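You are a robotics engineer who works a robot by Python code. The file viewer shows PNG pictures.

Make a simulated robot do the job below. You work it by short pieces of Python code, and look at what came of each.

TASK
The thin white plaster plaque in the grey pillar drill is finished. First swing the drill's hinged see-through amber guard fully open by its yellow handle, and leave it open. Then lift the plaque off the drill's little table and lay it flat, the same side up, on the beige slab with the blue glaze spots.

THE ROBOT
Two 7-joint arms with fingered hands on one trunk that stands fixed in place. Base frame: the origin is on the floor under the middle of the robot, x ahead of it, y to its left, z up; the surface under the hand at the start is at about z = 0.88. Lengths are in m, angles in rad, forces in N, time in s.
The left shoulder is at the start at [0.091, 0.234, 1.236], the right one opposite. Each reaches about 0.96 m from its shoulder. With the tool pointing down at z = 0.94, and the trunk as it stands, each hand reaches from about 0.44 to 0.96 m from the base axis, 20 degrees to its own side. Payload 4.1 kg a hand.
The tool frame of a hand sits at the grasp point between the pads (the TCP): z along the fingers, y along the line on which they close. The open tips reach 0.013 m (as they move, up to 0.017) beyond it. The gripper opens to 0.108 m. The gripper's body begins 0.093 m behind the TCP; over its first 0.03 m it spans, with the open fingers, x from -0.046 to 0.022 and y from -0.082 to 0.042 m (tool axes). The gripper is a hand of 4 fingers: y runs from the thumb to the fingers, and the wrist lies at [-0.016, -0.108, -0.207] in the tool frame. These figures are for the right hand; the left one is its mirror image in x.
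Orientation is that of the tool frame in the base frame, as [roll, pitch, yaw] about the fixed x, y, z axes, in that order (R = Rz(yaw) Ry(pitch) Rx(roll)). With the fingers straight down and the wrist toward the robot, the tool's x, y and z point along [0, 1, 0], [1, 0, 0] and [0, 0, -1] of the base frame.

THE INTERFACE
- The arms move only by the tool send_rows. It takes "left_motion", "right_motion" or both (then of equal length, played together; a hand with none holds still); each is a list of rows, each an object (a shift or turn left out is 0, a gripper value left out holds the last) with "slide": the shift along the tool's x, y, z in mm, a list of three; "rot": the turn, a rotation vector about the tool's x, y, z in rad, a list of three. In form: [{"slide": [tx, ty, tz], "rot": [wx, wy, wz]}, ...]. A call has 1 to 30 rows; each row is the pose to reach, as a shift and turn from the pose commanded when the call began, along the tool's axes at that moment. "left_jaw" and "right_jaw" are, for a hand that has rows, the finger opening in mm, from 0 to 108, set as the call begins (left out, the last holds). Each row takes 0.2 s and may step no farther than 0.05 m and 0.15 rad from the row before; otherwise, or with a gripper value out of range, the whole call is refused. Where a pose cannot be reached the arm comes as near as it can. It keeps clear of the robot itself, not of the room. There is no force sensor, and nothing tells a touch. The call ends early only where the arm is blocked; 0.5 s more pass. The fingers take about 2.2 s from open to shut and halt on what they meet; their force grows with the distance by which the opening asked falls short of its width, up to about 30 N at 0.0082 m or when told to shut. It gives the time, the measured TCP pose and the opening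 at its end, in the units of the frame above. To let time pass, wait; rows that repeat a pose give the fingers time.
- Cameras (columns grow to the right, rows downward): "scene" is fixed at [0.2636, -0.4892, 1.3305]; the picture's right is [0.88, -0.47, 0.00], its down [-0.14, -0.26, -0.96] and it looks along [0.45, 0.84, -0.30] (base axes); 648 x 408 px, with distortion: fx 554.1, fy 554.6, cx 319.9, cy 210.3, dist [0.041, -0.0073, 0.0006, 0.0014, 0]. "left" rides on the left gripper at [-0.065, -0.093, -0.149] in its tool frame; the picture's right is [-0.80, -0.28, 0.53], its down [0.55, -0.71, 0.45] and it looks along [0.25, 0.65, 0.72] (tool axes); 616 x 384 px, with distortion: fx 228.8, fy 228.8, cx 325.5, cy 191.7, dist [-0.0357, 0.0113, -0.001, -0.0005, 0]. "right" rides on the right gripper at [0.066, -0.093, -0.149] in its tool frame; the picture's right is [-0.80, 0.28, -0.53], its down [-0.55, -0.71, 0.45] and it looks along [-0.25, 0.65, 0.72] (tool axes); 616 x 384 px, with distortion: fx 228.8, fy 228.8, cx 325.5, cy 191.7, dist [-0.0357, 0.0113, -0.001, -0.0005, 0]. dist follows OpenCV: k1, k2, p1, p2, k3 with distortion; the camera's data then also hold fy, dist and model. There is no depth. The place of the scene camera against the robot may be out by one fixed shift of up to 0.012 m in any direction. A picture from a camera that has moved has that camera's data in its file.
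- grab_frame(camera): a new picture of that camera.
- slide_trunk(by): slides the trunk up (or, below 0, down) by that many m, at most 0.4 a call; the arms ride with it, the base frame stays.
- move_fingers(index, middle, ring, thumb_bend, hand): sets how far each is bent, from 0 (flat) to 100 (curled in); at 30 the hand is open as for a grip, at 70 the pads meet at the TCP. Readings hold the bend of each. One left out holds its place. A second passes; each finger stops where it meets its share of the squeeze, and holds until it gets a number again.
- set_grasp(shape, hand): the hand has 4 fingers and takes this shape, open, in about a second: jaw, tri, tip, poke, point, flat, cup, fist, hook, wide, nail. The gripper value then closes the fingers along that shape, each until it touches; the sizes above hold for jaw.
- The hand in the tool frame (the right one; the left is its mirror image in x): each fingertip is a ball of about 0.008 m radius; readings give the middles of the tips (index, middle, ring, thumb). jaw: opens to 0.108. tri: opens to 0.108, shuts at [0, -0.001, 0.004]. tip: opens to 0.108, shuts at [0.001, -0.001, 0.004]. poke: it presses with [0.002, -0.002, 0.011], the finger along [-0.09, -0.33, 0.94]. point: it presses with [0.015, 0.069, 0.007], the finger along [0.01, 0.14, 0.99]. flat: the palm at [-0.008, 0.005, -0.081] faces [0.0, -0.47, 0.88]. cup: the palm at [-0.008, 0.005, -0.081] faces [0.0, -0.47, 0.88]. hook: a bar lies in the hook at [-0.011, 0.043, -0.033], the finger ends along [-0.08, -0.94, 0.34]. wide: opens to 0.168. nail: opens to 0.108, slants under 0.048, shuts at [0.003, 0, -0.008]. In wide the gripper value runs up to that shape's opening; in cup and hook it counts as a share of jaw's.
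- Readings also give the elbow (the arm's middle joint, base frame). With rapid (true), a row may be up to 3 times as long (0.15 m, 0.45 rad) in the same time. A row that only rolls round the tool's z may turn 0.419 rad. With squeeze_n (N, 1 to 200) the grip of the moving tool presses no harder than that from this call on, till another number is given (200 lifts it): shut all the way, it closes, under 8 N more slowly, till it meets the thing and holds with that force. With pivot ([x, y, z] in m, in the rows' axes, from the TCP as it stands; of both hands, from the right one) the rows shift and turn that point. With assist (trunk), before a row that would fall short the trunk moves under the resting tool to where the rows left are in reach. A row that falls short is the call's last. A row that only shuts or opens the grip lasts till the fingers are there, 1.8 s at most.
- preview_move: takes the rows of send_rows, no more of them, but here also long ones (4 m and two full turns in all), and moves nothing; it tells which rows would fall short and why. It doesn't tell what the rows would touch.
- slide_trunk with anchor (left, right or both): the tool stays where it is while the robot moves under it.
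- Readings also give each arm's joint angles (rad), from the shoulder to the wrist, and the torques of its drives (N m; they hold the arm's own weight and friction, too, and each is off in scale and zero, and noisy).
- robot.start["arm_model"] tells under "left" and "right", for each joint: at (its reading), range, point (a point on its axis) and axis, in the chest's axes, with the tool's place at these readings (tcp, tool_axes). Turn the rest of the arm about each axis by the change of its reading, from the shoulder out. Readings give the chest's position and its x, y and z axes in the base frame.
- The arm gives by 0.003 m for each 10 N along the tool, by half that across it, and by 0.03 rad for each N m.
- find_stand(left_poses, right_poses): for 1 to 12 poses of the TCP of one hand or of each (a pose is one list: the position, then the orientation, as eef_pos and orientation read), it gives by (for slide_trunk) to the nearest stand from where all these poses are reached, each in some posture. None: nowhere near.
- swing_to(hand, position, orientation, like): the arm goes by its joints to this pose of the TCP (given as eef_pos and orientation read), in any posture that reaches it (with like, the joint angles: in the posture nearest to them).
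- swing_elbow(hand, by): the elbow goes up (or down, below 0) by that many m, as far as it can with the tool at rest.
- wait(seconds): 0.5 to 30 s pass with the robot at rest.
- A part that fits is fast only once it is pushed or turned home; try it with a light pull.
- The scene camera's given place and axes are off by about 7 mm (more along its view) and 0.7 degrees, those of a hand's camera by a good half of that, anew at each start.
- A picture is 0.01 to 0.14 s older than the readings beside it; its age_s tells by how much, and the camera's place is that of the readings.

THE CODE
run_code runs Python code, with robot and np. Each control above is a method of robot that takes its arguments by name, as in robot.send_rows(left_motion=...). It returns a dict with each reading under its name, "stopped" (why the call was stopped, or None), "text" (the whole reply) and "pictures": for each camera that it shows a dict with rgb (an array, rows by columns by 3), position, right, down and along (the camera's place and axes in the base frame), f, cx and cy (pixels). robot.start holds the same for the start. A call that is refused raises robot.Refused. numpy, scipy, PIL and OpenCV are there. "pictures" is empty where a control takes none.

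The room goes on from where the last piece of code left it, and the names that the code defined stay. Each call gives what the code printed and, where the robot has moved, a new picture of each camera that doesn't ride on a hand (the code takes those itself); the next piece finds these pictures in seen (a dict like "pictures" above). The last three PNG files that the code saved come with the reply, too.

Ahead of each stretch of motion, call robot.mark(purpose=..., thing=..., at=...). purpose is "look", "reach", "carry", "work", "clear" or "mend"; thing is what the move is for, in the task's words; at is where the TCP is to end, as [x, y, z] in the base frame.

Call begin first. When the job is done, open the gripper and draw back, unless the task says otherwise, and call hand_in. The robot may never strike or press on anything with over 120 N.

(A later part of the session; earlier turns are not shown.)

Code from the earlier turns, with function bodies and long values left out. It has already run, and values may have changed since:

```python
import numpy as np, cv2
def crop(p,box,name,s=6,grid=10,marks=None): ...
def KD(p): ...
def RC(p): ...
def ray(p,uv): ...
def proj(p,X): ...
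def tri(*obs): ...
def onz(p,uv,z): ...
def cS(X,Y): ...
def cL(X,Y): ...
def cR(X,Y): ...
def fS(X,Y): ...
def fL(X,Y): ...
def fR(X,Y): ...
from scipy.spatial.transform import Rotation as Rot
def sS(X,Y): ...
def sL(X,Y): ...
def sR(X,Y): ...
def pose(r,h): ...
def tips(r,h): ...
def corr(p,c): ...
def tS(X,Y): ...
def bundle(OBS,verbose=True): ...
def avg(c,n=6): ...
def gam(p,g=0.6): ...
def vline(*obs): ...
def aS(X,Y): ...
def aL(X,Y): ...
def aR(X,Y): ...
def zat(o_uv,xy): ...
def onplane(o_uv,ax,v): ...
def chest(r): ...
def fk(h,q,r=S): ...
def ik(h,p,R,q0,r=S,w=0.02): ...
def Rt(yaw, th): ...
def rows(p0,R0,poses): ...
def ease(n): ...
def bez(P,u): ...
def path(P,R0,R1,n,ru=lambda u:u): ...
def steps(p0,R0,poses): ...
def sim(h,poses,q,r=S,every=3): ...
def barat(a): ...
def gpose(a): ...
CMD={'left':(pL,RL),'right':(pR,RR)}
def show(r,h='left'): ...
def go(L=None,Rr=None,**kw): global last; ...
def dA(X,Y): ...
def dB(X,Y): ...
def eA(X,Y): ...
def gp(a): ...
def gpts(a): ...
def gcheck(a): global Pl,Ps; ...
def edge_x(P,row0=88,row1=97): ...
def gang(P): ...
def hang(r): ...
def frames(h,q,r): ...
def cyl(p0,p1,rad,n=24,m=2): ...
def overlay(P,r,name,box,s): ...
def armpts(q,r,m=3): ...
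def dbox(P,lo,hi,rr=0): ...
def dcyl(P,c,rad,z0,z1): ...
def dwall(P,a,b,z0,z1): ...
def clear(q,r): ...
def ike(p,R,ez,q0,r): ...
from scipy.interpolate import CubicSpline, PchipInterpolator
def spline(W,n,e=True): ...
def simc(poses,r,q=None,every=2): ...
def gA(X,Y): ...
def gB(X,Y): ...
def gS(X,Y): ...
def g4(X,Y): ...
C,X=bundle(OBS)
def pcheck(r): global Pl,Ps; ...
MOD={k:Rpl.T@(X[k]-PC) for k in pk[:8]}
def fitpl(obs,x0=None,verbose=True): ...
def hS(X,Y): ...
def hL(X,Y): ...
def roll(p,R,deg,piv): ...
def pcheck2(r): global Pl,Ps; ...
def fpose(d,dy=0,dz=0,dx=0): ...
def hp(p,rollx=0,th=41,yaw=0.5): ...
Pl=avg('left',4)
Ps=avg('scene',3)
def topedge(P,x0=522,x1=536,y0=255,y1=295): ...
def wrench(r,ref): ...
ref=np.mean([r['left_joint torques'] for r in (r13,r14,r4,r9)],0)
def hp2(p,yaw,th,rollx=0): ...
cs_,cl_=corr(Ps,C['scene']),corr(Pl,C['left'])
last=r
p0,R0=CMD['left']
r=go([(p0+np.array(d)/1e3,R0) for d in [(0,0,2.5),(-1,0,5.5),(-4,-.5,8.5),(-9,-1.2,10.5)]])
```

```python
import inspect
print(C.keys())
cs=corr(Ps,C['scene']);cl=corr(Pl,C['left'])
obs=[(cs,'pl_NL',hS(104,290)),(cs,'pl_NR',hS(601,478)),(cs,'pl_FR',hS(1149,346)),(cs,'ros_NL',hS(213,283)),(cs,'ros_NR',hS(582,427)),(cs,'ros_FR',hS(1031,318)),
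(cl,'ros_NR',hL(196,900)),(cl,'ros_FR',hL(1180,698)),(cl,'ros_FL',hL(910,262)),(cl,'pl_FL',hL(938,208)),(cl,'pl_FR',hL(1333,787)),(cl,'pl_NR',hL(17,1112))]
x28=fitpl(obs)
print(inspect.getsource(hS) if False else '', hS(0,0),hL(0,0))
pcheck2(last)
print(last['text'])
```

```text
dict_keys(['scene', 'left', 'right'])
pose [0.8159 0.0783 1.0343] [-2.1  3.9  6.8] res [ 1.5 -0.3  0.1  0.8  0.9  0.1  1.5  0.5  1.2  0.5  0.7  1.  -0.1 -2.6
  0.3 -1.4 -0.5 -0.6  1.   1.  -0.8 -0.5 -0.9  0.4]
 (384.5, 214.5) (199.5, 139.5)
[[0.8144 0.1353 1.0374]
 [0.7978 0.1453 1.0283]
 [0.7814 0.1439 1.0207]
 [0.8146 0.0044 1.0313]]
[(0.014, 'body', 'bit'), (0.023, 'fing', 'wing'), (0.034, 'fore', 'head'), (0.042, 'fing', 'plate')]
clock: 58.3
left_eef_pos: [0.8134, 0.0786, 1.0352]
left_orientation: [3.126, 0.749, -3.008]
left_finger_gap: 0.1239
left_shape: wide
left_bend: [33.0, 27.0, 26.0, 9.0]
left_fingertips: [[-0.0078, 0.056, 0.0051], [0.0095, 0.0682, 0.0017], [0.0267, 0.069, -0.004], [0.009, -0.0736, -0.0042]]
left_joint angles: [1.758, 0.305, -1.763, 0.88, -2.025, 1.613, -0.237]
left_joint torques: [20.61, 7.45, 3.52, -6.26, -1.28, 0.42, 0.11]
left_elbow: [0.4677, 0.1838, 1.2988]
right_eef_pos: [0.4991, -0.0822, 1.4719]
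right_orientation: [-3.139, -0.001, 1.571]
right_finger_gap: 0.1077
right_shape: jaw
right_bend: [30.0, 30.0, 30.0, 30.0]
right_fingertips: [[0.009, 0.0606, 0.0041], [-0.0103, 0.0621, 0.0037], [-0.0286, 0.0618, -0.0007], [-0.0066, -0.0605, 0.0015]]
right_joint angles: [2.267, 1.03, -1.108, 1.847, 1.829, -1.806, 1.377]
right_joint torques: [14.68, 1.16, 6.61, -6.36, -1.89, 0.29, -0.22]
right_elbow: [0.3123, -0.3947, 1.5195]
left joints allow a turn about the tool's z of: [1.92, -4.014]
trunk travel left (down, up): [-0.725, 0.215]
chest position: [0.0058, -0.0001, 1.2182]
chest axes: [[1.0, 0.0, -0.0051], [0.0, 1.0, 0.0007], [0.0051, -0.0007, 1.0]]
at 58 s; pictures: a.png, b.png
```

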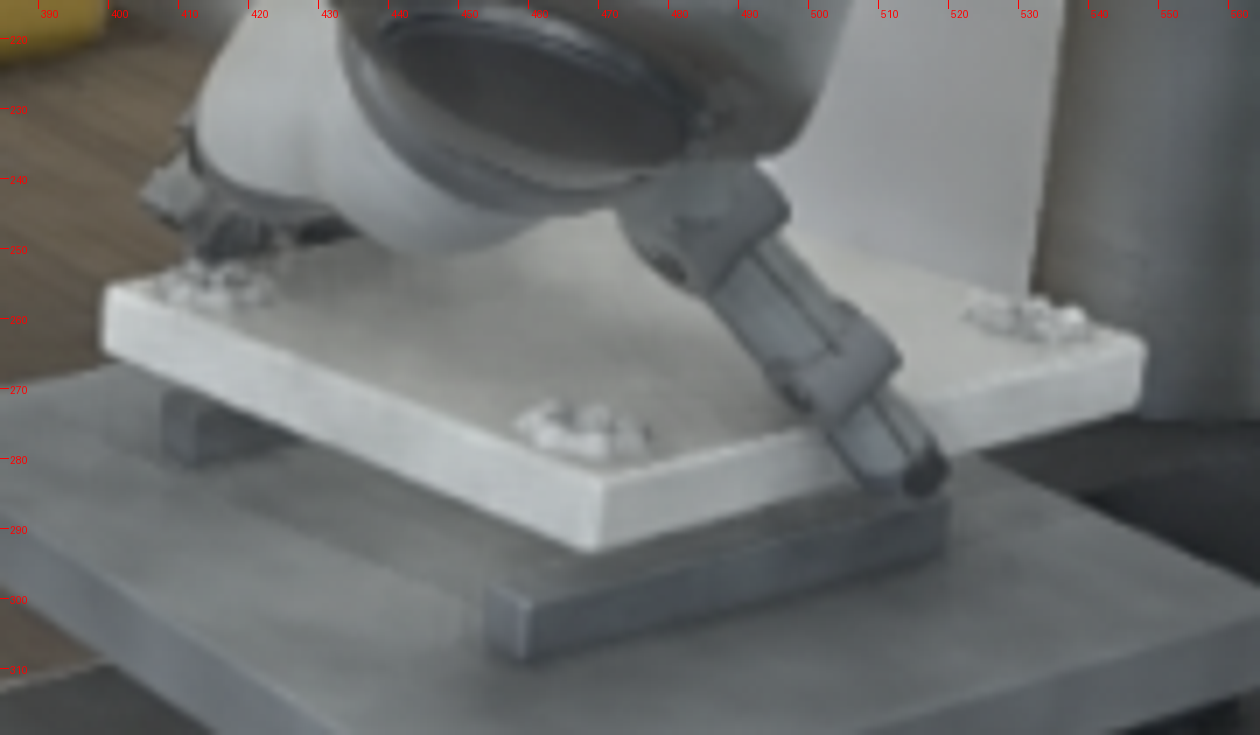

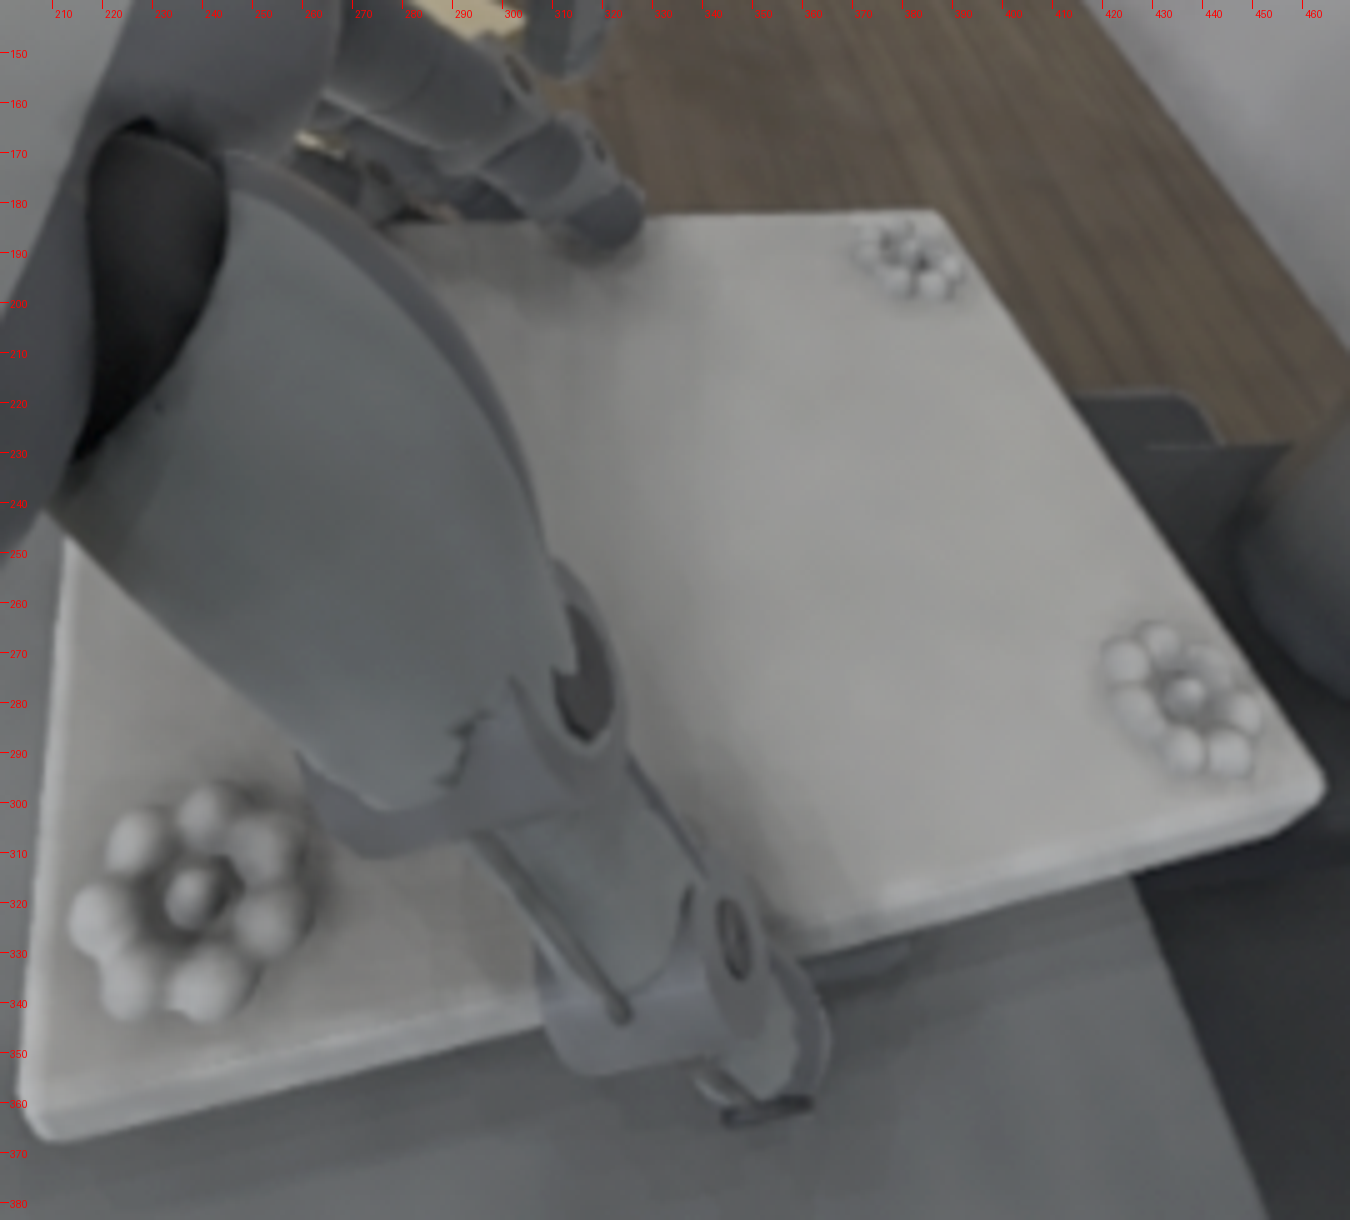

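```python
r=last
p0,R0=CMD['left']
pm,Rm=np.array(r['left_eef_pos']),Rot.from_euler('xyz',r['left_orientation']).as_matrix()
Rp=Rot.from_euler('xyz',x28[3:]).as_matrix()
Tin=(Rm.T@(x28[:3]-pm),Rm.T@Rp)
print('plaque in tool',Tin[0].round(4))
def tool_for(pc,yaw,T=None,pitch=0,rl=0):
    T=Tin if T is None else T
    Rp=Rot.from_euler('xyz',[rl,pitch,yaw],degrees=True).as_matrix()
    R=Rp@T[1].T
    return np.array(pc)-R@T[0],R
dp=p0-pm;dR=R0@Rm.T
print(dp,np.degrees(Rot.from_matrix(dR).as_rotvec()))
def cmd_for(*a,**k):
    p,R=tool_for(*a,**k);return p+dp,dR@R
A=cmd_for([0.785,0.076,1.0415],6.8)
L1=path([p0,p0+[0,0,0.006],A[0]+[0.012,0,0],A[0]],R0,A[1],5)
print(steps(p0,R0,L1));q=simc(L1,r,every=1)
W=np.array([[0.785,0.076,1.0415,6.8],[0.70,0.078,1.047,5],[0.615,0.105,1.05,-3],[0.575,0.19,1.04,-18],[0.59,0.30,1.0,-34],[0.655,0.385,0.955,-42],[0.679,0.4045,0.935,-43.4]])
d=np.linalg.norm(np.diff(W[:,:3],axis=0),axis=1);t=np.r_[0,np.cumsum(d)]/d.sum();f=CubicSpline(t,W,bc_type='natural')
V=f(ease(28));L2=[cmd_for(v[:3],v[3]) for v in V]
print(steps(*A,L2));q2=simc(L2,r,q=q,every=2)
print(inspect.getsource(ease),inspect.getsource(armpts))
```

```text
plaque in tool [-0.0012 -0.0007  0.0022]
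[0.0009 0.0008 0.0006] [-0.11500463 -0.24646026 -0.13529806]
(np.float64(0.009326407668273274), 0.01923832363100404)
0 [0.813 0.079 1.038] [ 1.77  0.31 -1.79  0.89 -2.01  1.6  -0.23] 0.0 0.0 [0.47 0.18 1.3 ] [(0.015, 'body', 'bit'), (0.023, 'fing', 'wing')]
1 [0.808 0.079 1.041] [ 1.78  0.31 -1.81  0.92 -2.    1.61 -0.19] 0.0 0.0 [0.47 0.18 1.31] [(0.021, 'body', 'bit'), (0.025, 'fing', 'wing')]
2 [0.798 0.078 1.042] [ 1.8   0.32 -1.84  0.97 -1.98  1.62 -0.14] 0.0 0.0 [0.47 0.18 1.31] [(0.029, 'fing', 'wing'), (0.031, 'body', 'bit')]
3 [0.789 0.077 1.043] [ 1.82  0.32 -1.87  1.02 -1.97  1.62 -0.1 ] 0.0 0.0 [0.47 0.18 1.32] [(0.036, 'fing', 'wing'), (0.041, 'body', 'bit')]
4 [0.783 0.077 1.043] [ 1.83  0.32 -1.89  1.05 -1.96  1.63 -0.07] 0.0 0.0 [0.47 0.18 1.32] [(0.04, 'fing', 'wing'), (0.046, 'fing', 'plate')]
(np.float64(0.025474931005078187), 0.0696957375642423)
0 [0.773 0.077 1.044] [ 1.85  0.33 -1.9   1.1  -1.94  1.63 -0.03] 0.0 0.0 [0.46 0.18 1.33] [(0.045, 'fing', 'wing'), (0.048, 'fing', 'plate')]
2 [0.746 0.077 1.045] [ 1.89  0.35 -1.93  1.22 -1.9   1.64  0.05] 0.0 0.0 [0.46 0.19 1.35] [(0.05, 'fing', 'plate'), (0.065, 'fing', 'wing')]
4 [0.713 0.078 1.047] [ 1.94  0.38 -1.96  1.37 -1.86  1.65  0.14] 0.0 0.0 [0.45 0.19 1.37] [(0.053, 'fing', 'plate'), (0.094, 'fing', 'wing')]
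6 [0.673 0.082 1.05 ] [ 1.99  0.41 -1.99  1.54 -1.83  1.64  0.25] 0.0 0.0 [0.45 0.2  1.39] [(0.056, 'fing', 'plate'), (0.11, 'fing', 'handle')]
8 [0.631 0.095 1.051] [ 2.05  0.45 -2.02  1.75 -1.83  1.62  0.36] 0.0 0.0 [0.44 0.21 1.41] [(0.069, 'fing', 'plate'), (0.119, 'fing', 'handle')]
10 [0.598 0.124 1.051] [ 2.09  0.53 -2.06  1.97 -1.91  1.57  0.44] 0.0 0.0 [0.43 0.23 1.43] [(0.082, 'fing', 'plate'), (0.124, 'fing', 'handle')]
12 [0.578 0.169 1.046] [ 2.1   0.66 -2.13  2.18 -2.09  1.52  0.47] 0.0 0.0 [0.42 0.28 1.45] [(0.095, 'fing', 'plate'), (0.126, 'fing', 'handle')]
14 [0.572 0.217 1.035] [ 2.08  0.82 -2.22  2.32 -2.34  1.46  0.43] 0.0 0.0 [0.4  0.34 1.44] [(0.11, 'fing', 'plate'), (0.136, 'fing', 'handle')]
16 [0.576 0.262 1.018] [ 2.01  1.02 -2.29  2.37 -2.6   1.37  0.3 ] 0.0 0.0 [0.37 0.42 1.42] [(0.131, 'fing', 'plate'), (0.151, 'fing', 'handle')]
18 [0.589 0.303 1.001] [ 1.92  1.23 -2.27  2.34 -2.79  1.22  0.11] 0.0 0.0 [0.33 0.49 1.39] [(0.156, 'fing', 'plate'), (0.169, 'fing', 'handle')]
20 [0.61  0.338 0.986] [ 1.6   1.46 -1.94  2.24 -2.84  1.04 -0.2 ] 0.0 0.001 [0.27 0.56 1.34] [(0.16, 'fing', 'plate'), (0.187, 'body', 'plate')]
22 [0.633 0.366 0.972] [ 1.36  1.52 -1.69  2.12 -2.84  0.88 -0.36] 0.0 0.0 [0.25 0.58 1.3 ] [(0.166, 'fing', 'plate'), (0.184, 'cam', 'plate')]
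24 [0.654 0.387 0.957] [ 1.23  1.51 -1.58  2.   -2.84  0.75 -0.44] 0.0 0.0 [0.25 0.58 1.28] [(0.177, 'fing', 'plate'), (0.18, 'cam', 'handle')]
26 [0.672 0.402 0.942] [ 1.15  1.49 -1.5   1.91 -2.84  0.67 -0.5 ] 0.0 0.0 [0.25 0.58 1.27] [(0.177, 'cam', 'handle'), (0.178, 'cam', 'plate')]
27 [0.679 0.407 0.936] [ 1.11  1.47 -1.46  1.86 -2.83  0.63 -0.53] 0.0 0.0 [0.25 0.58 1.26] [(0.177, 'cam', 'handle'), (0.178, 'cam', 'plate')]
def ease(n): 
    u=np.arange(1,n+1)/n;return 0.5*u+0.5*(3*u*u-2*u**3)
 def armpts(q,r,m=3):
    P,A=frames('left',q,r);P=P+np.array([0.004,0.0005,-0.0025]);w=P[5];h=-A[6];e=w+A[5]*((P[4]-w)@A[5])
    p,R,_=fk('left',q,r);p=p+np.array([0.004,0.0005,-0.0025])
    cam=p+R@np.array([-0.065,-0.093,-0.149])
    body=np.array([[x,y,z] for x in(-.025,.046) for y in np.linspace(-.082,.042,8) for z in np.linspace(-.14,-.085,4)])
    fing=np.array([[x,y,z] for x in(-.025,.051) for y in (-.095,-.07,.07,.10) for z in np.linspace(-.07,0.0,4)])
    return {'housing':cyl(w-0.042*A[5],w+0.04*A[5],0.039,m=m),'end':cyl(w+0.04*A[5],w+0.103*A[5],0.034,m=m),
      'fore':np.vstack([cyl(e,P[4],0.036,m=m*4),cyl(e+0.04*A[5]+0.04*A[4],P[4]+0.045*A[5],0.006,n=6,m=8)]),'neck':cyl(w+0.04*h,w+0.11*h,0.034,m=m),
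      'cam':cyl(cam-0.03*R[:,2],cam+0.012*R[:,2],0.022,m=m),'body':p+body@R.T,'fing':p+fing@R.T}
at 58 s; pictures: none, as the robot has not moved
```

```python
from PIL import Image
Image.fromarray(np.clip(gam(Ps,.8)['rgb'],0,255).astype(np.uint8)).resize((1296,816),Image.LANCZOS).save('a.png')
Image.fromarray(np.clip(gam(Pl,.7)['rgb'],0,255).astype(np.uint8)).resize((1232,768),Image.LANCZOS).save('b.png')
Pr=avg('right',4)
Image.fromarray(np.clip(gam(Pr,.7)['rgb'],0,255).astype(np.uint8)).resize((1232,768),Image.LANCZOS).save('c.png')
```

```text
at 58 s; pictures: a.png, b.png, c.png
```

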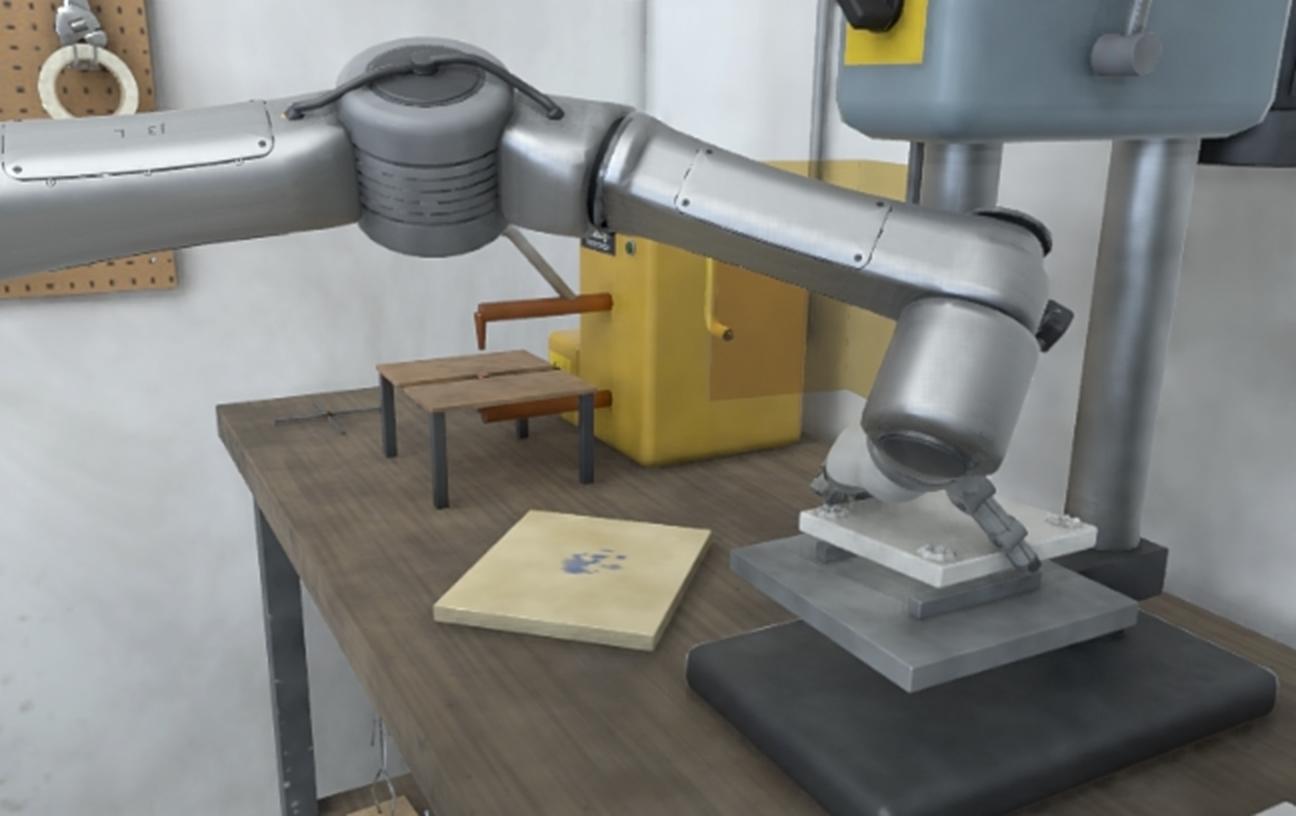

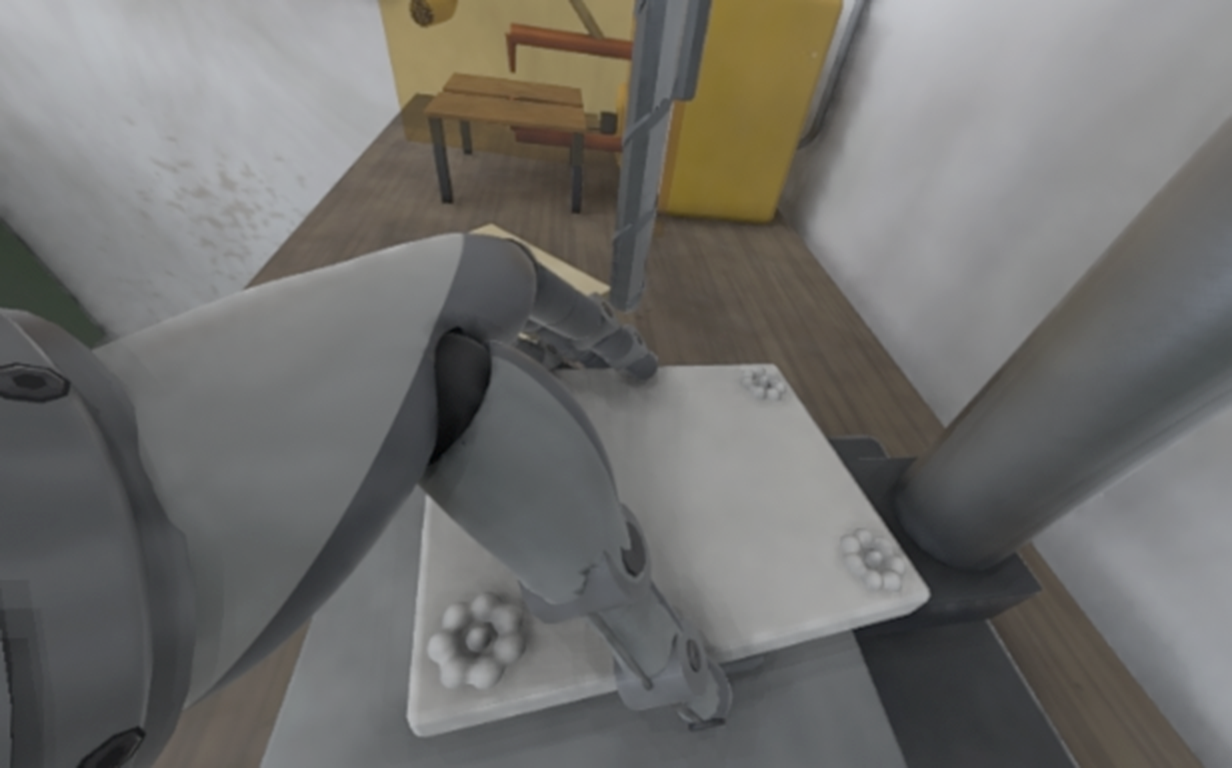

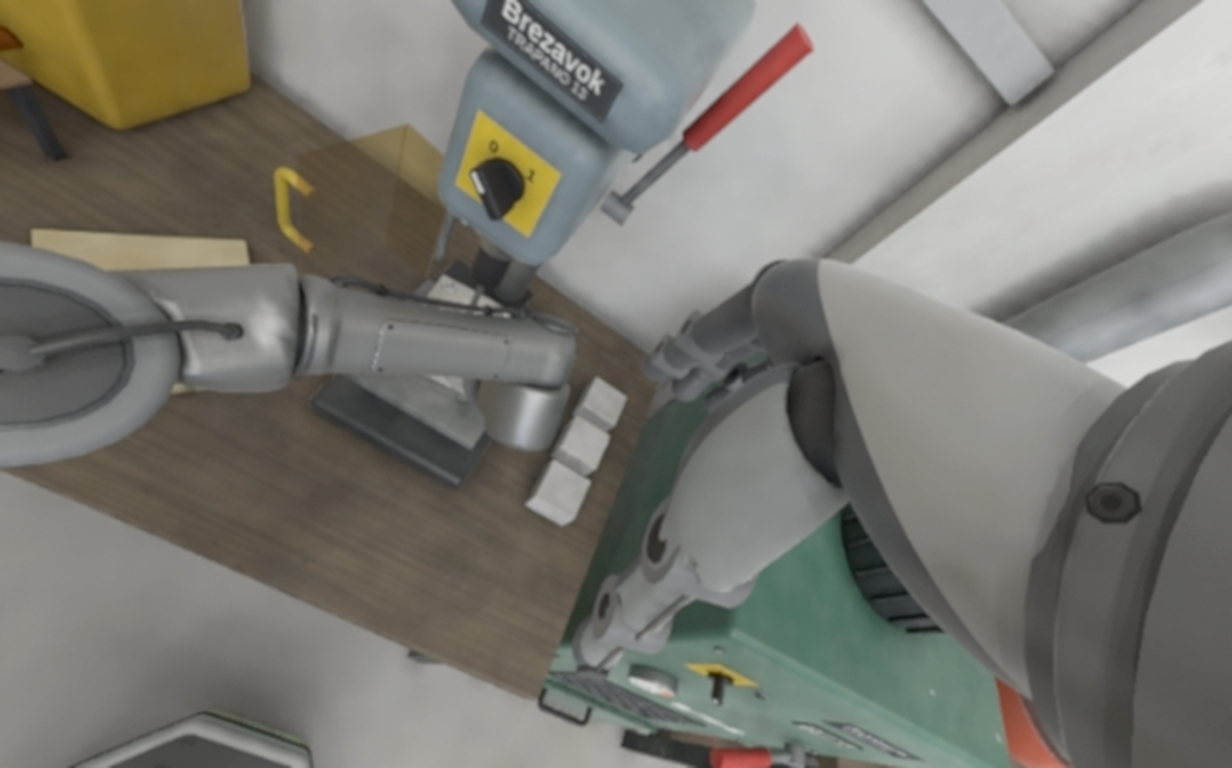

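```python
robot.mark(purpose='carry',thing='white plaster plaque',at=[0.679,0.405,0.912])
r29=go(L1)
pcheck2(r29)
def povl(r,T,cam,P):
    pm,Rm=np.array(r['left_eef_pos']),Rot.from_euler('xyz',r['left_orientation']).as_matrix()
    c=corr(P,C[cam]);return {k:proj(c,pm+Rm@(T[0]+T[1]@v))[0] for k,v in MOD.items()}
print('scene',{k:((v-[384.5,214.5])*7).round() for k,v in povl(r29,Tin,'scene',Ps).items()})
print('hand',{k:((v-[199.5,139.5])*5).round() for k,v in povl(r29,Tin,'left',Pl).items()})
```

```text
t 59.8 stopped None pos [0.782  0.0764 1.0451] err mm [-1.4 -0.7  2.3] rot err [ 0.003  0.007 -0.001] gap 0.1239
 q [1.792, 0.335, -1.796, 1.061, -2.046, 1.681, -0.091] tau [19.63, 7.24, 4.05, -6.07, -1.12, 0.76, 0.12] elbow [0.4682, 0.1926, 1.3115]
 tips [[-0.0089, 0.0562, 0.0046], [0.0102, 0.0667, 0.0041], [0.0262, 0.0691, -0.0024], [0.009, -0.0736, -0.0042]] bend [33.0, 27.0, 26.0, 9.0] chest [0.0056, -0.0001, 1.2182]
[[0.7835 0.1332 1.0511]
 [0.7686 0.1423 1.0381]
 [0.7527 0.1428 1.031 ]
 [0.7832 0.0025 1.0379]]
[(0.04, 'fing', 'wing'), (0.047, 'fing', 'plate'), (0.048, 'body', 'bit'), (0.059, 'fore', 'head')]
scene {'pl_NL': array([ -4., 284.]), 'pl_NR': array([472., 511.]), 'pl_FR': array([1063.,  317.]), 'pl_FL': array([566., 135.]), 'ros_NL': array([106., 281.]), 'ros_NR': array([465., 447.]), 'ros_FR': array([940., 297.]), 'ros_FL': array([569., 162.])}
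hand {'pl_NL': array([ 94., 213.]), 'pl_NR': array([  -3., 1096.]), 'pl_FR': array([1335.,  775.]), 'pl_FL': array([946., 202.]), 'ros_NL': array([192., 261.]), 'ros_NR': array([185., 869.]), 'ros_FR': array([1186.,  680.]), 'ros_FL': array([910., 247.])}
at 60 s; pictures: scene, a.png, b.png
```

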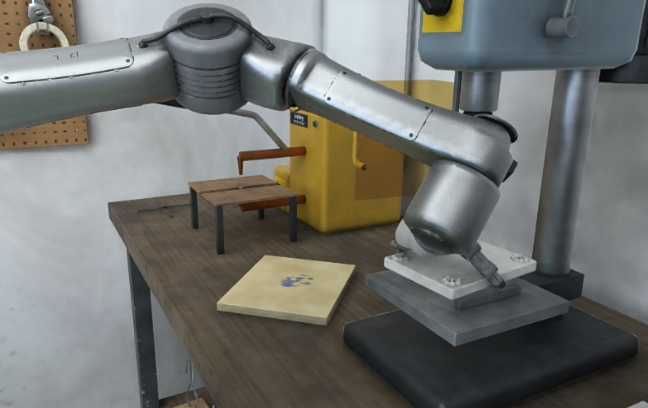

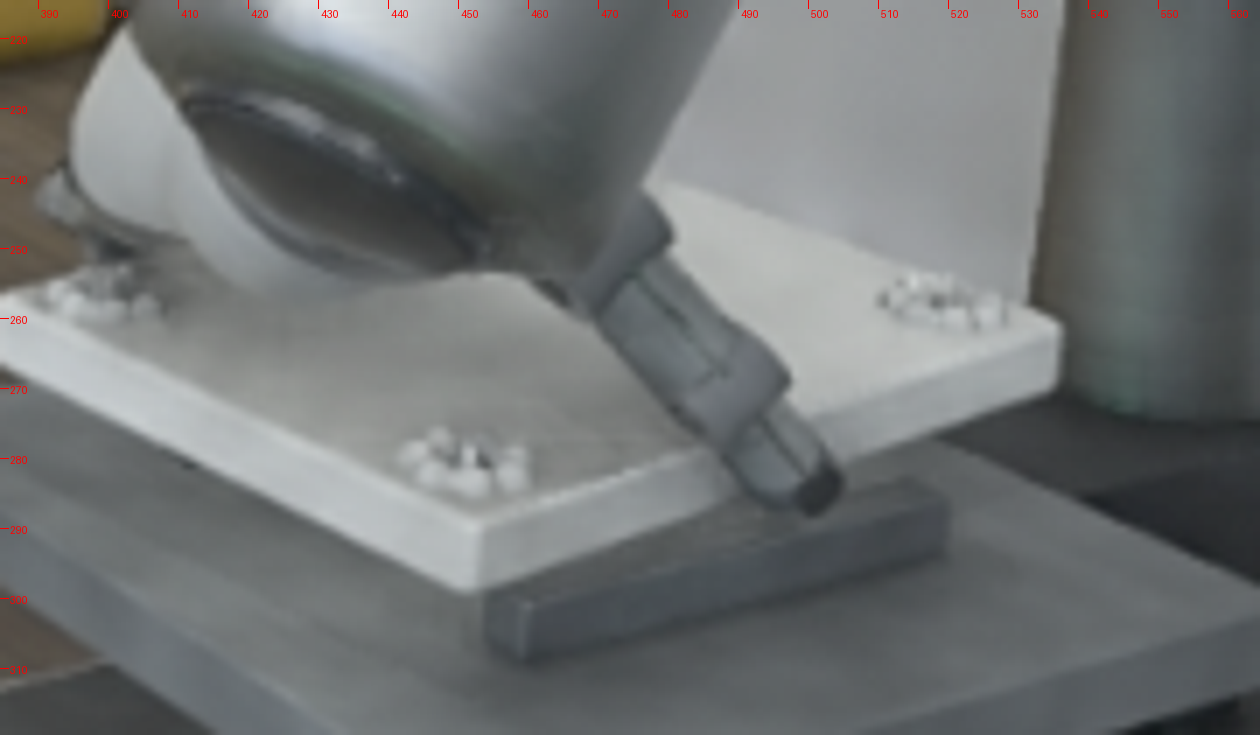

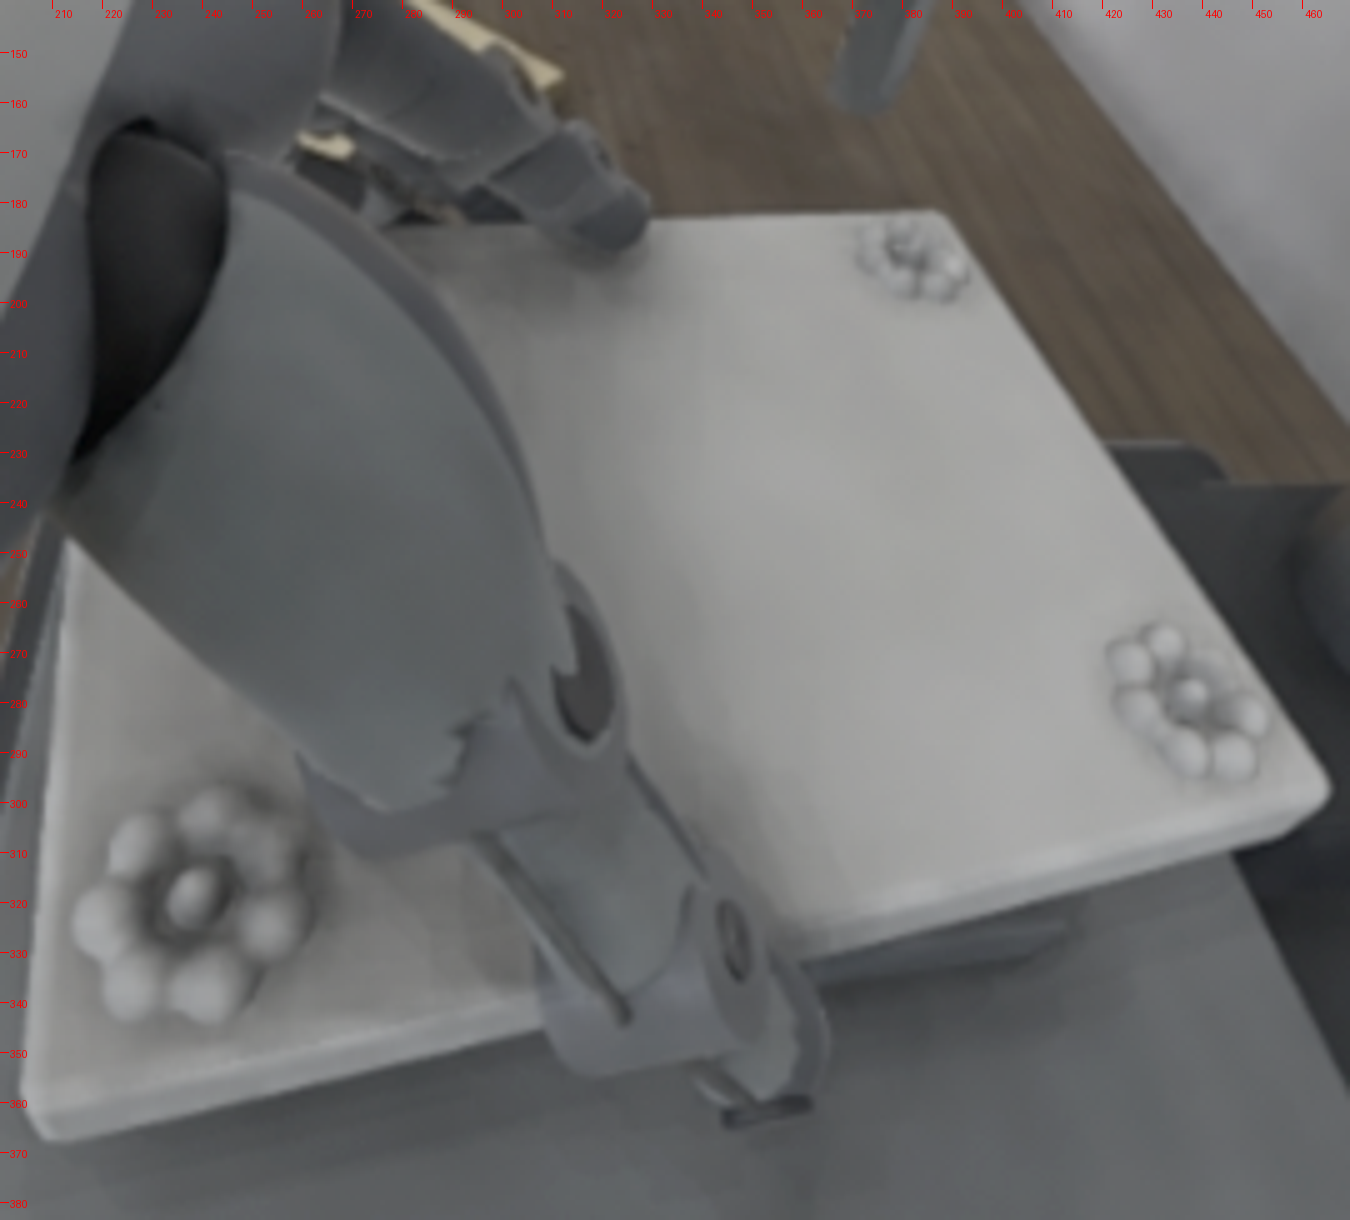

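```python
W=np.array([[0.785,0.076,1.0415,6.8],[0.70,0.079,1.047,5],[0.625,0.115,1.048,-3],[0.595,0.20,1.038,-17],[0.61,0.305,1.0,-33],[0.657,0.383,0.957,-42],[0.679,0.4045,0.934,-43.4]])
d=np.linalg.norm(np.diff(W[:,:3],axis=0),axis=1);t=np.r_[0,np.cumsum(d)]/d.sum();f=CubicSpline(t,W,bc_type='natural')
V=f(ease(24));L2=[cmd_for(v[:3],v[3]) for v in V]
print(steps(*CMD['left'],L2))
g=np.array([[x,y,z] for x in np.linspace(-.085,.085,12) for y in np.linspace(-.064,.064,9) for z in(-.014,0)]+[[-.03,.07,-.022],[0,-.082,-.014]])
for v in V:
    P=v[:3]+g@Rot.from_euler('z',v[3],degrees=True).as_matrix().T
    print(v.round(3),[round(float(dbox(P,a,b).min()),3) for a,b in [([.689,-.027,.97],[.888,.169,1.001]),([.736,.005,1.0],[.845,.14,1.0145]),([.655,-.05,.88],[1.04,.18,.91])]])
q2=simc(L2,last,every=3)
pv=robot.preview_move(left_motion=rows(*CMD['left'],L2));print(pv['text'])
```

```text
(np.float64(0.027864248449094686), 0.07479186505098613)
[0.773 0.076 1.042 6.738] [0.019, 0.006, 0.11]
[0.759 0.075 1.043 6.63 ] [0.02, 0.015, 0.111]
[0.742 0.075 1.045 6.413] [0.022, 0.016, 0.113]
[0.724 0.076 1.046 5.979] [0.023, 0.017, 0.114]
[0.703 0.078 1.047 5.174] [0.032, 0.018, 0.115]
[0.681 0.083 1.048 3.815] [0.033, 0.019, 0.116]
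[0.659 0.091 1.048 1.818] [0.033, 0.02, 0.12]
[ 0.637  0.104  1.048 -0.835] [0.033, 0.024, 0.124]
[ 0.62   0.121  1.048 -4.123] [0.033, 0.036, 0.124]
[ 0.607  0.144  1.046 -7.954] [0.031, 0.046, 0.122]
[  0.599   0.169   1.043 -12.129] [0.029, 0.057, 0.119]
[  0.595   0.196   1.039 -16.414] [0.027, 0.067, 0.115]
[  0.594   0.223   1.032 -20.582] [0.028, 0.077, 0.108]
[  0.596   0.248   1.024 -24.521] [0.034, 0.088, 0.1]
[  0.6     0.272   1.014 -28.171] [0.042, 0.097, 0.091]
[  0.606   0.294   1.005 -31.486] [0.051, 0.106, 0.083]
[  0.614   0.315   0.995 -34.427] [0.061, 0.115, 0.08]
[  0.624   0.335   0.987 -36.951] [0.073, 0.125, 0.082]
[  0.634   0.353   0.978 -39.019] [0.086, 0.135, 0.088]
[  0.644   0.368   0.969 -40.619] [0.097, 0.145, 0.095]
[  0.654   0.38    0.959 -41.77 ] [0.108, 0.154, 0.102]
[  0.664   0.39    0.95  -42.528] [0.118, 0.163, 0.109]
[  0.672   0.398   0.941 -43.032] [0.128, 0.17, 0.115]
[  0.679   0.404   0.934 -43.4  ] [0.135, 0.177, 0.12]
0 [0.772 0.077 1.044] [ 1.81  0.35 -1.82  1.11 -2.01  1.68 -0.05] 0.0 0.0 [0.47 0.19 1.32] [(0.046, 'fing', 'wing'), (0.048, 'fing', 'plate')]
3 [0.722 0.077 1.047] [ 1.89  0.39 -1.9   1.33 -1.91  1.69  0.11] 0.0 0.0 [0.46 0.2  1.35] [(0.053, 'fing', 'plate'), (0.085, 'fing', 'wing')]
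6 [0.657 0.093 1.05 ] [ 1.99  0.45 -1.97  1.64 -1.86  1.66  0.29] 0.0 0.0 [0.45 0.21 1.39] [(0.055, 'fing', 'plate'), (0.109, 'fing', 'handle')]
9 [0.606 0.145 1.048] [ 2.06  0.6  -2.06  2.   -1.99  1.57  0.41] 0.0 0.0 [0.43 0.26 1.43] [(0.074, 'fing', 'plate'), (0.113, 'fing', 'handle')]
12 [0.593 0.225 1.033] [ 2.04  0.86 -2.19  2.26 -2.35  1.45  0.35] 0.0 0.0 [0.4  0.36 1.43] [(0.099, 'fing', 'plate'), (0.126, 'fing', 'handle')]
15 [0.605 0.297 1.006] [ 1.92  1.18 -2.25  2.29 -2.72  1.23  0.12] 0.0 0.0 [0.34 0.47 1.4 ] [(0.141, 'fing', 'plate'), (0.157, 'fing', 'handle')]
18 [0.633 0.355 0.979] [ 1.53  1.47 -1.87  2.14 -2.84  0.93 -0.26] 0.0 0.0 [0.27 0.56 1.32] [(0.155, 'fing', 'plate'), (0.176, 'cam', 'plate')]
21 [0.663 0.393 0.951] [ 1.22  1.5  -1.57  1.96 -2.84  0.71 -0.46] 0.0 0.0 [0.25 0.58 1.28] [(0.176, 'cam', 'handle'), (0.177, 'cam', 'plate')]
23 [0.679 0.407 0.935] [ 1.12  1.47 -1.47  1.86 -2.84  0.63 -0.51] 0.0 0.0 [0.25 0.58 1.26] [(0.178, 'cam', 'handle'), (0.178, 'cam', 'plate')]
every row is in reach
left fingertips at the last pose, as now bent (base frame): [[0.722, 0.442, 0.942], [0.719, 0.46, 0.93], [0.709, 0.472, 0.922], [0.621, 0.358, 0.929]]
at 60 s; pictures: scene
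```

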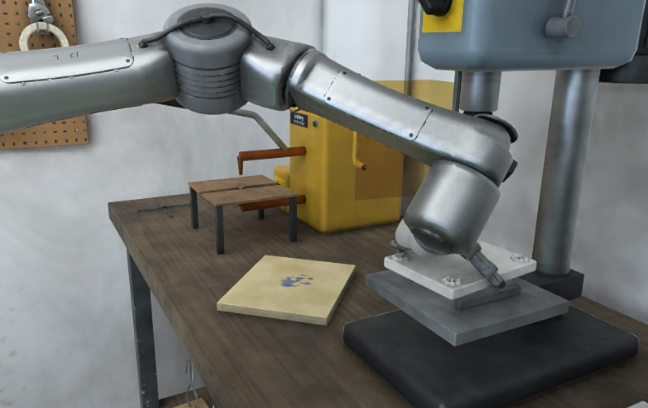

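```python
robot.mark(purpose='carry',thing='white plaster plaque',at=[0.679,0.406,0.935])
r30=go(L2)
Ps,Pl=avg('scene',6),avg('left',6)
crop(gam(Ps,.8),(205,225,385,335),'a.png',s=7)
Image.fromarray(np.clip(gam(Pl,.7)['rgb'],0,255).astype(np.uint8)).resize((1232,768),Image.LANCZOS).save('b.png')
crop(gam(Pl,.7),(200,140,470,384),'c.png',s=5)
print(tips(r30,'left').round(4))
```

```text
t 65.9 stopped None pos [0.6777 0.4077 0.9348] err mm [-0.8  0.3 -0.5] rot err [0.005 0.003 0.001] gap 0.1229
 q [1.192, 1.468, -1.56, 1.88, -2.862, 0.651, -0.468] tau [12.99, 8.93, 7.12, -1.37, -0.95, -0.16, 0.18] elbow [0.2566, 0.5802, 1.2673]
 tips [[-0.0093, 0.0538, 0.0051], [0.0087, 0.0681, 0.0029], [0.0267, 0.0692, -0.0039], [0.0092, -0.0738, -0.0029]] bend [35.0, 27.0, 26.0, 12.0] chest [0.0055, 0.0016, 1.2161]
[[0.7211 0.4407 0.9408]
 [0.7207 0.4611 0.9299]
 [0.7089 0.4738 0.9215]
 [0.6223 0.3588 0.9264]]
at 66 s; pictures: scene, a.png, b.png, c.png
```

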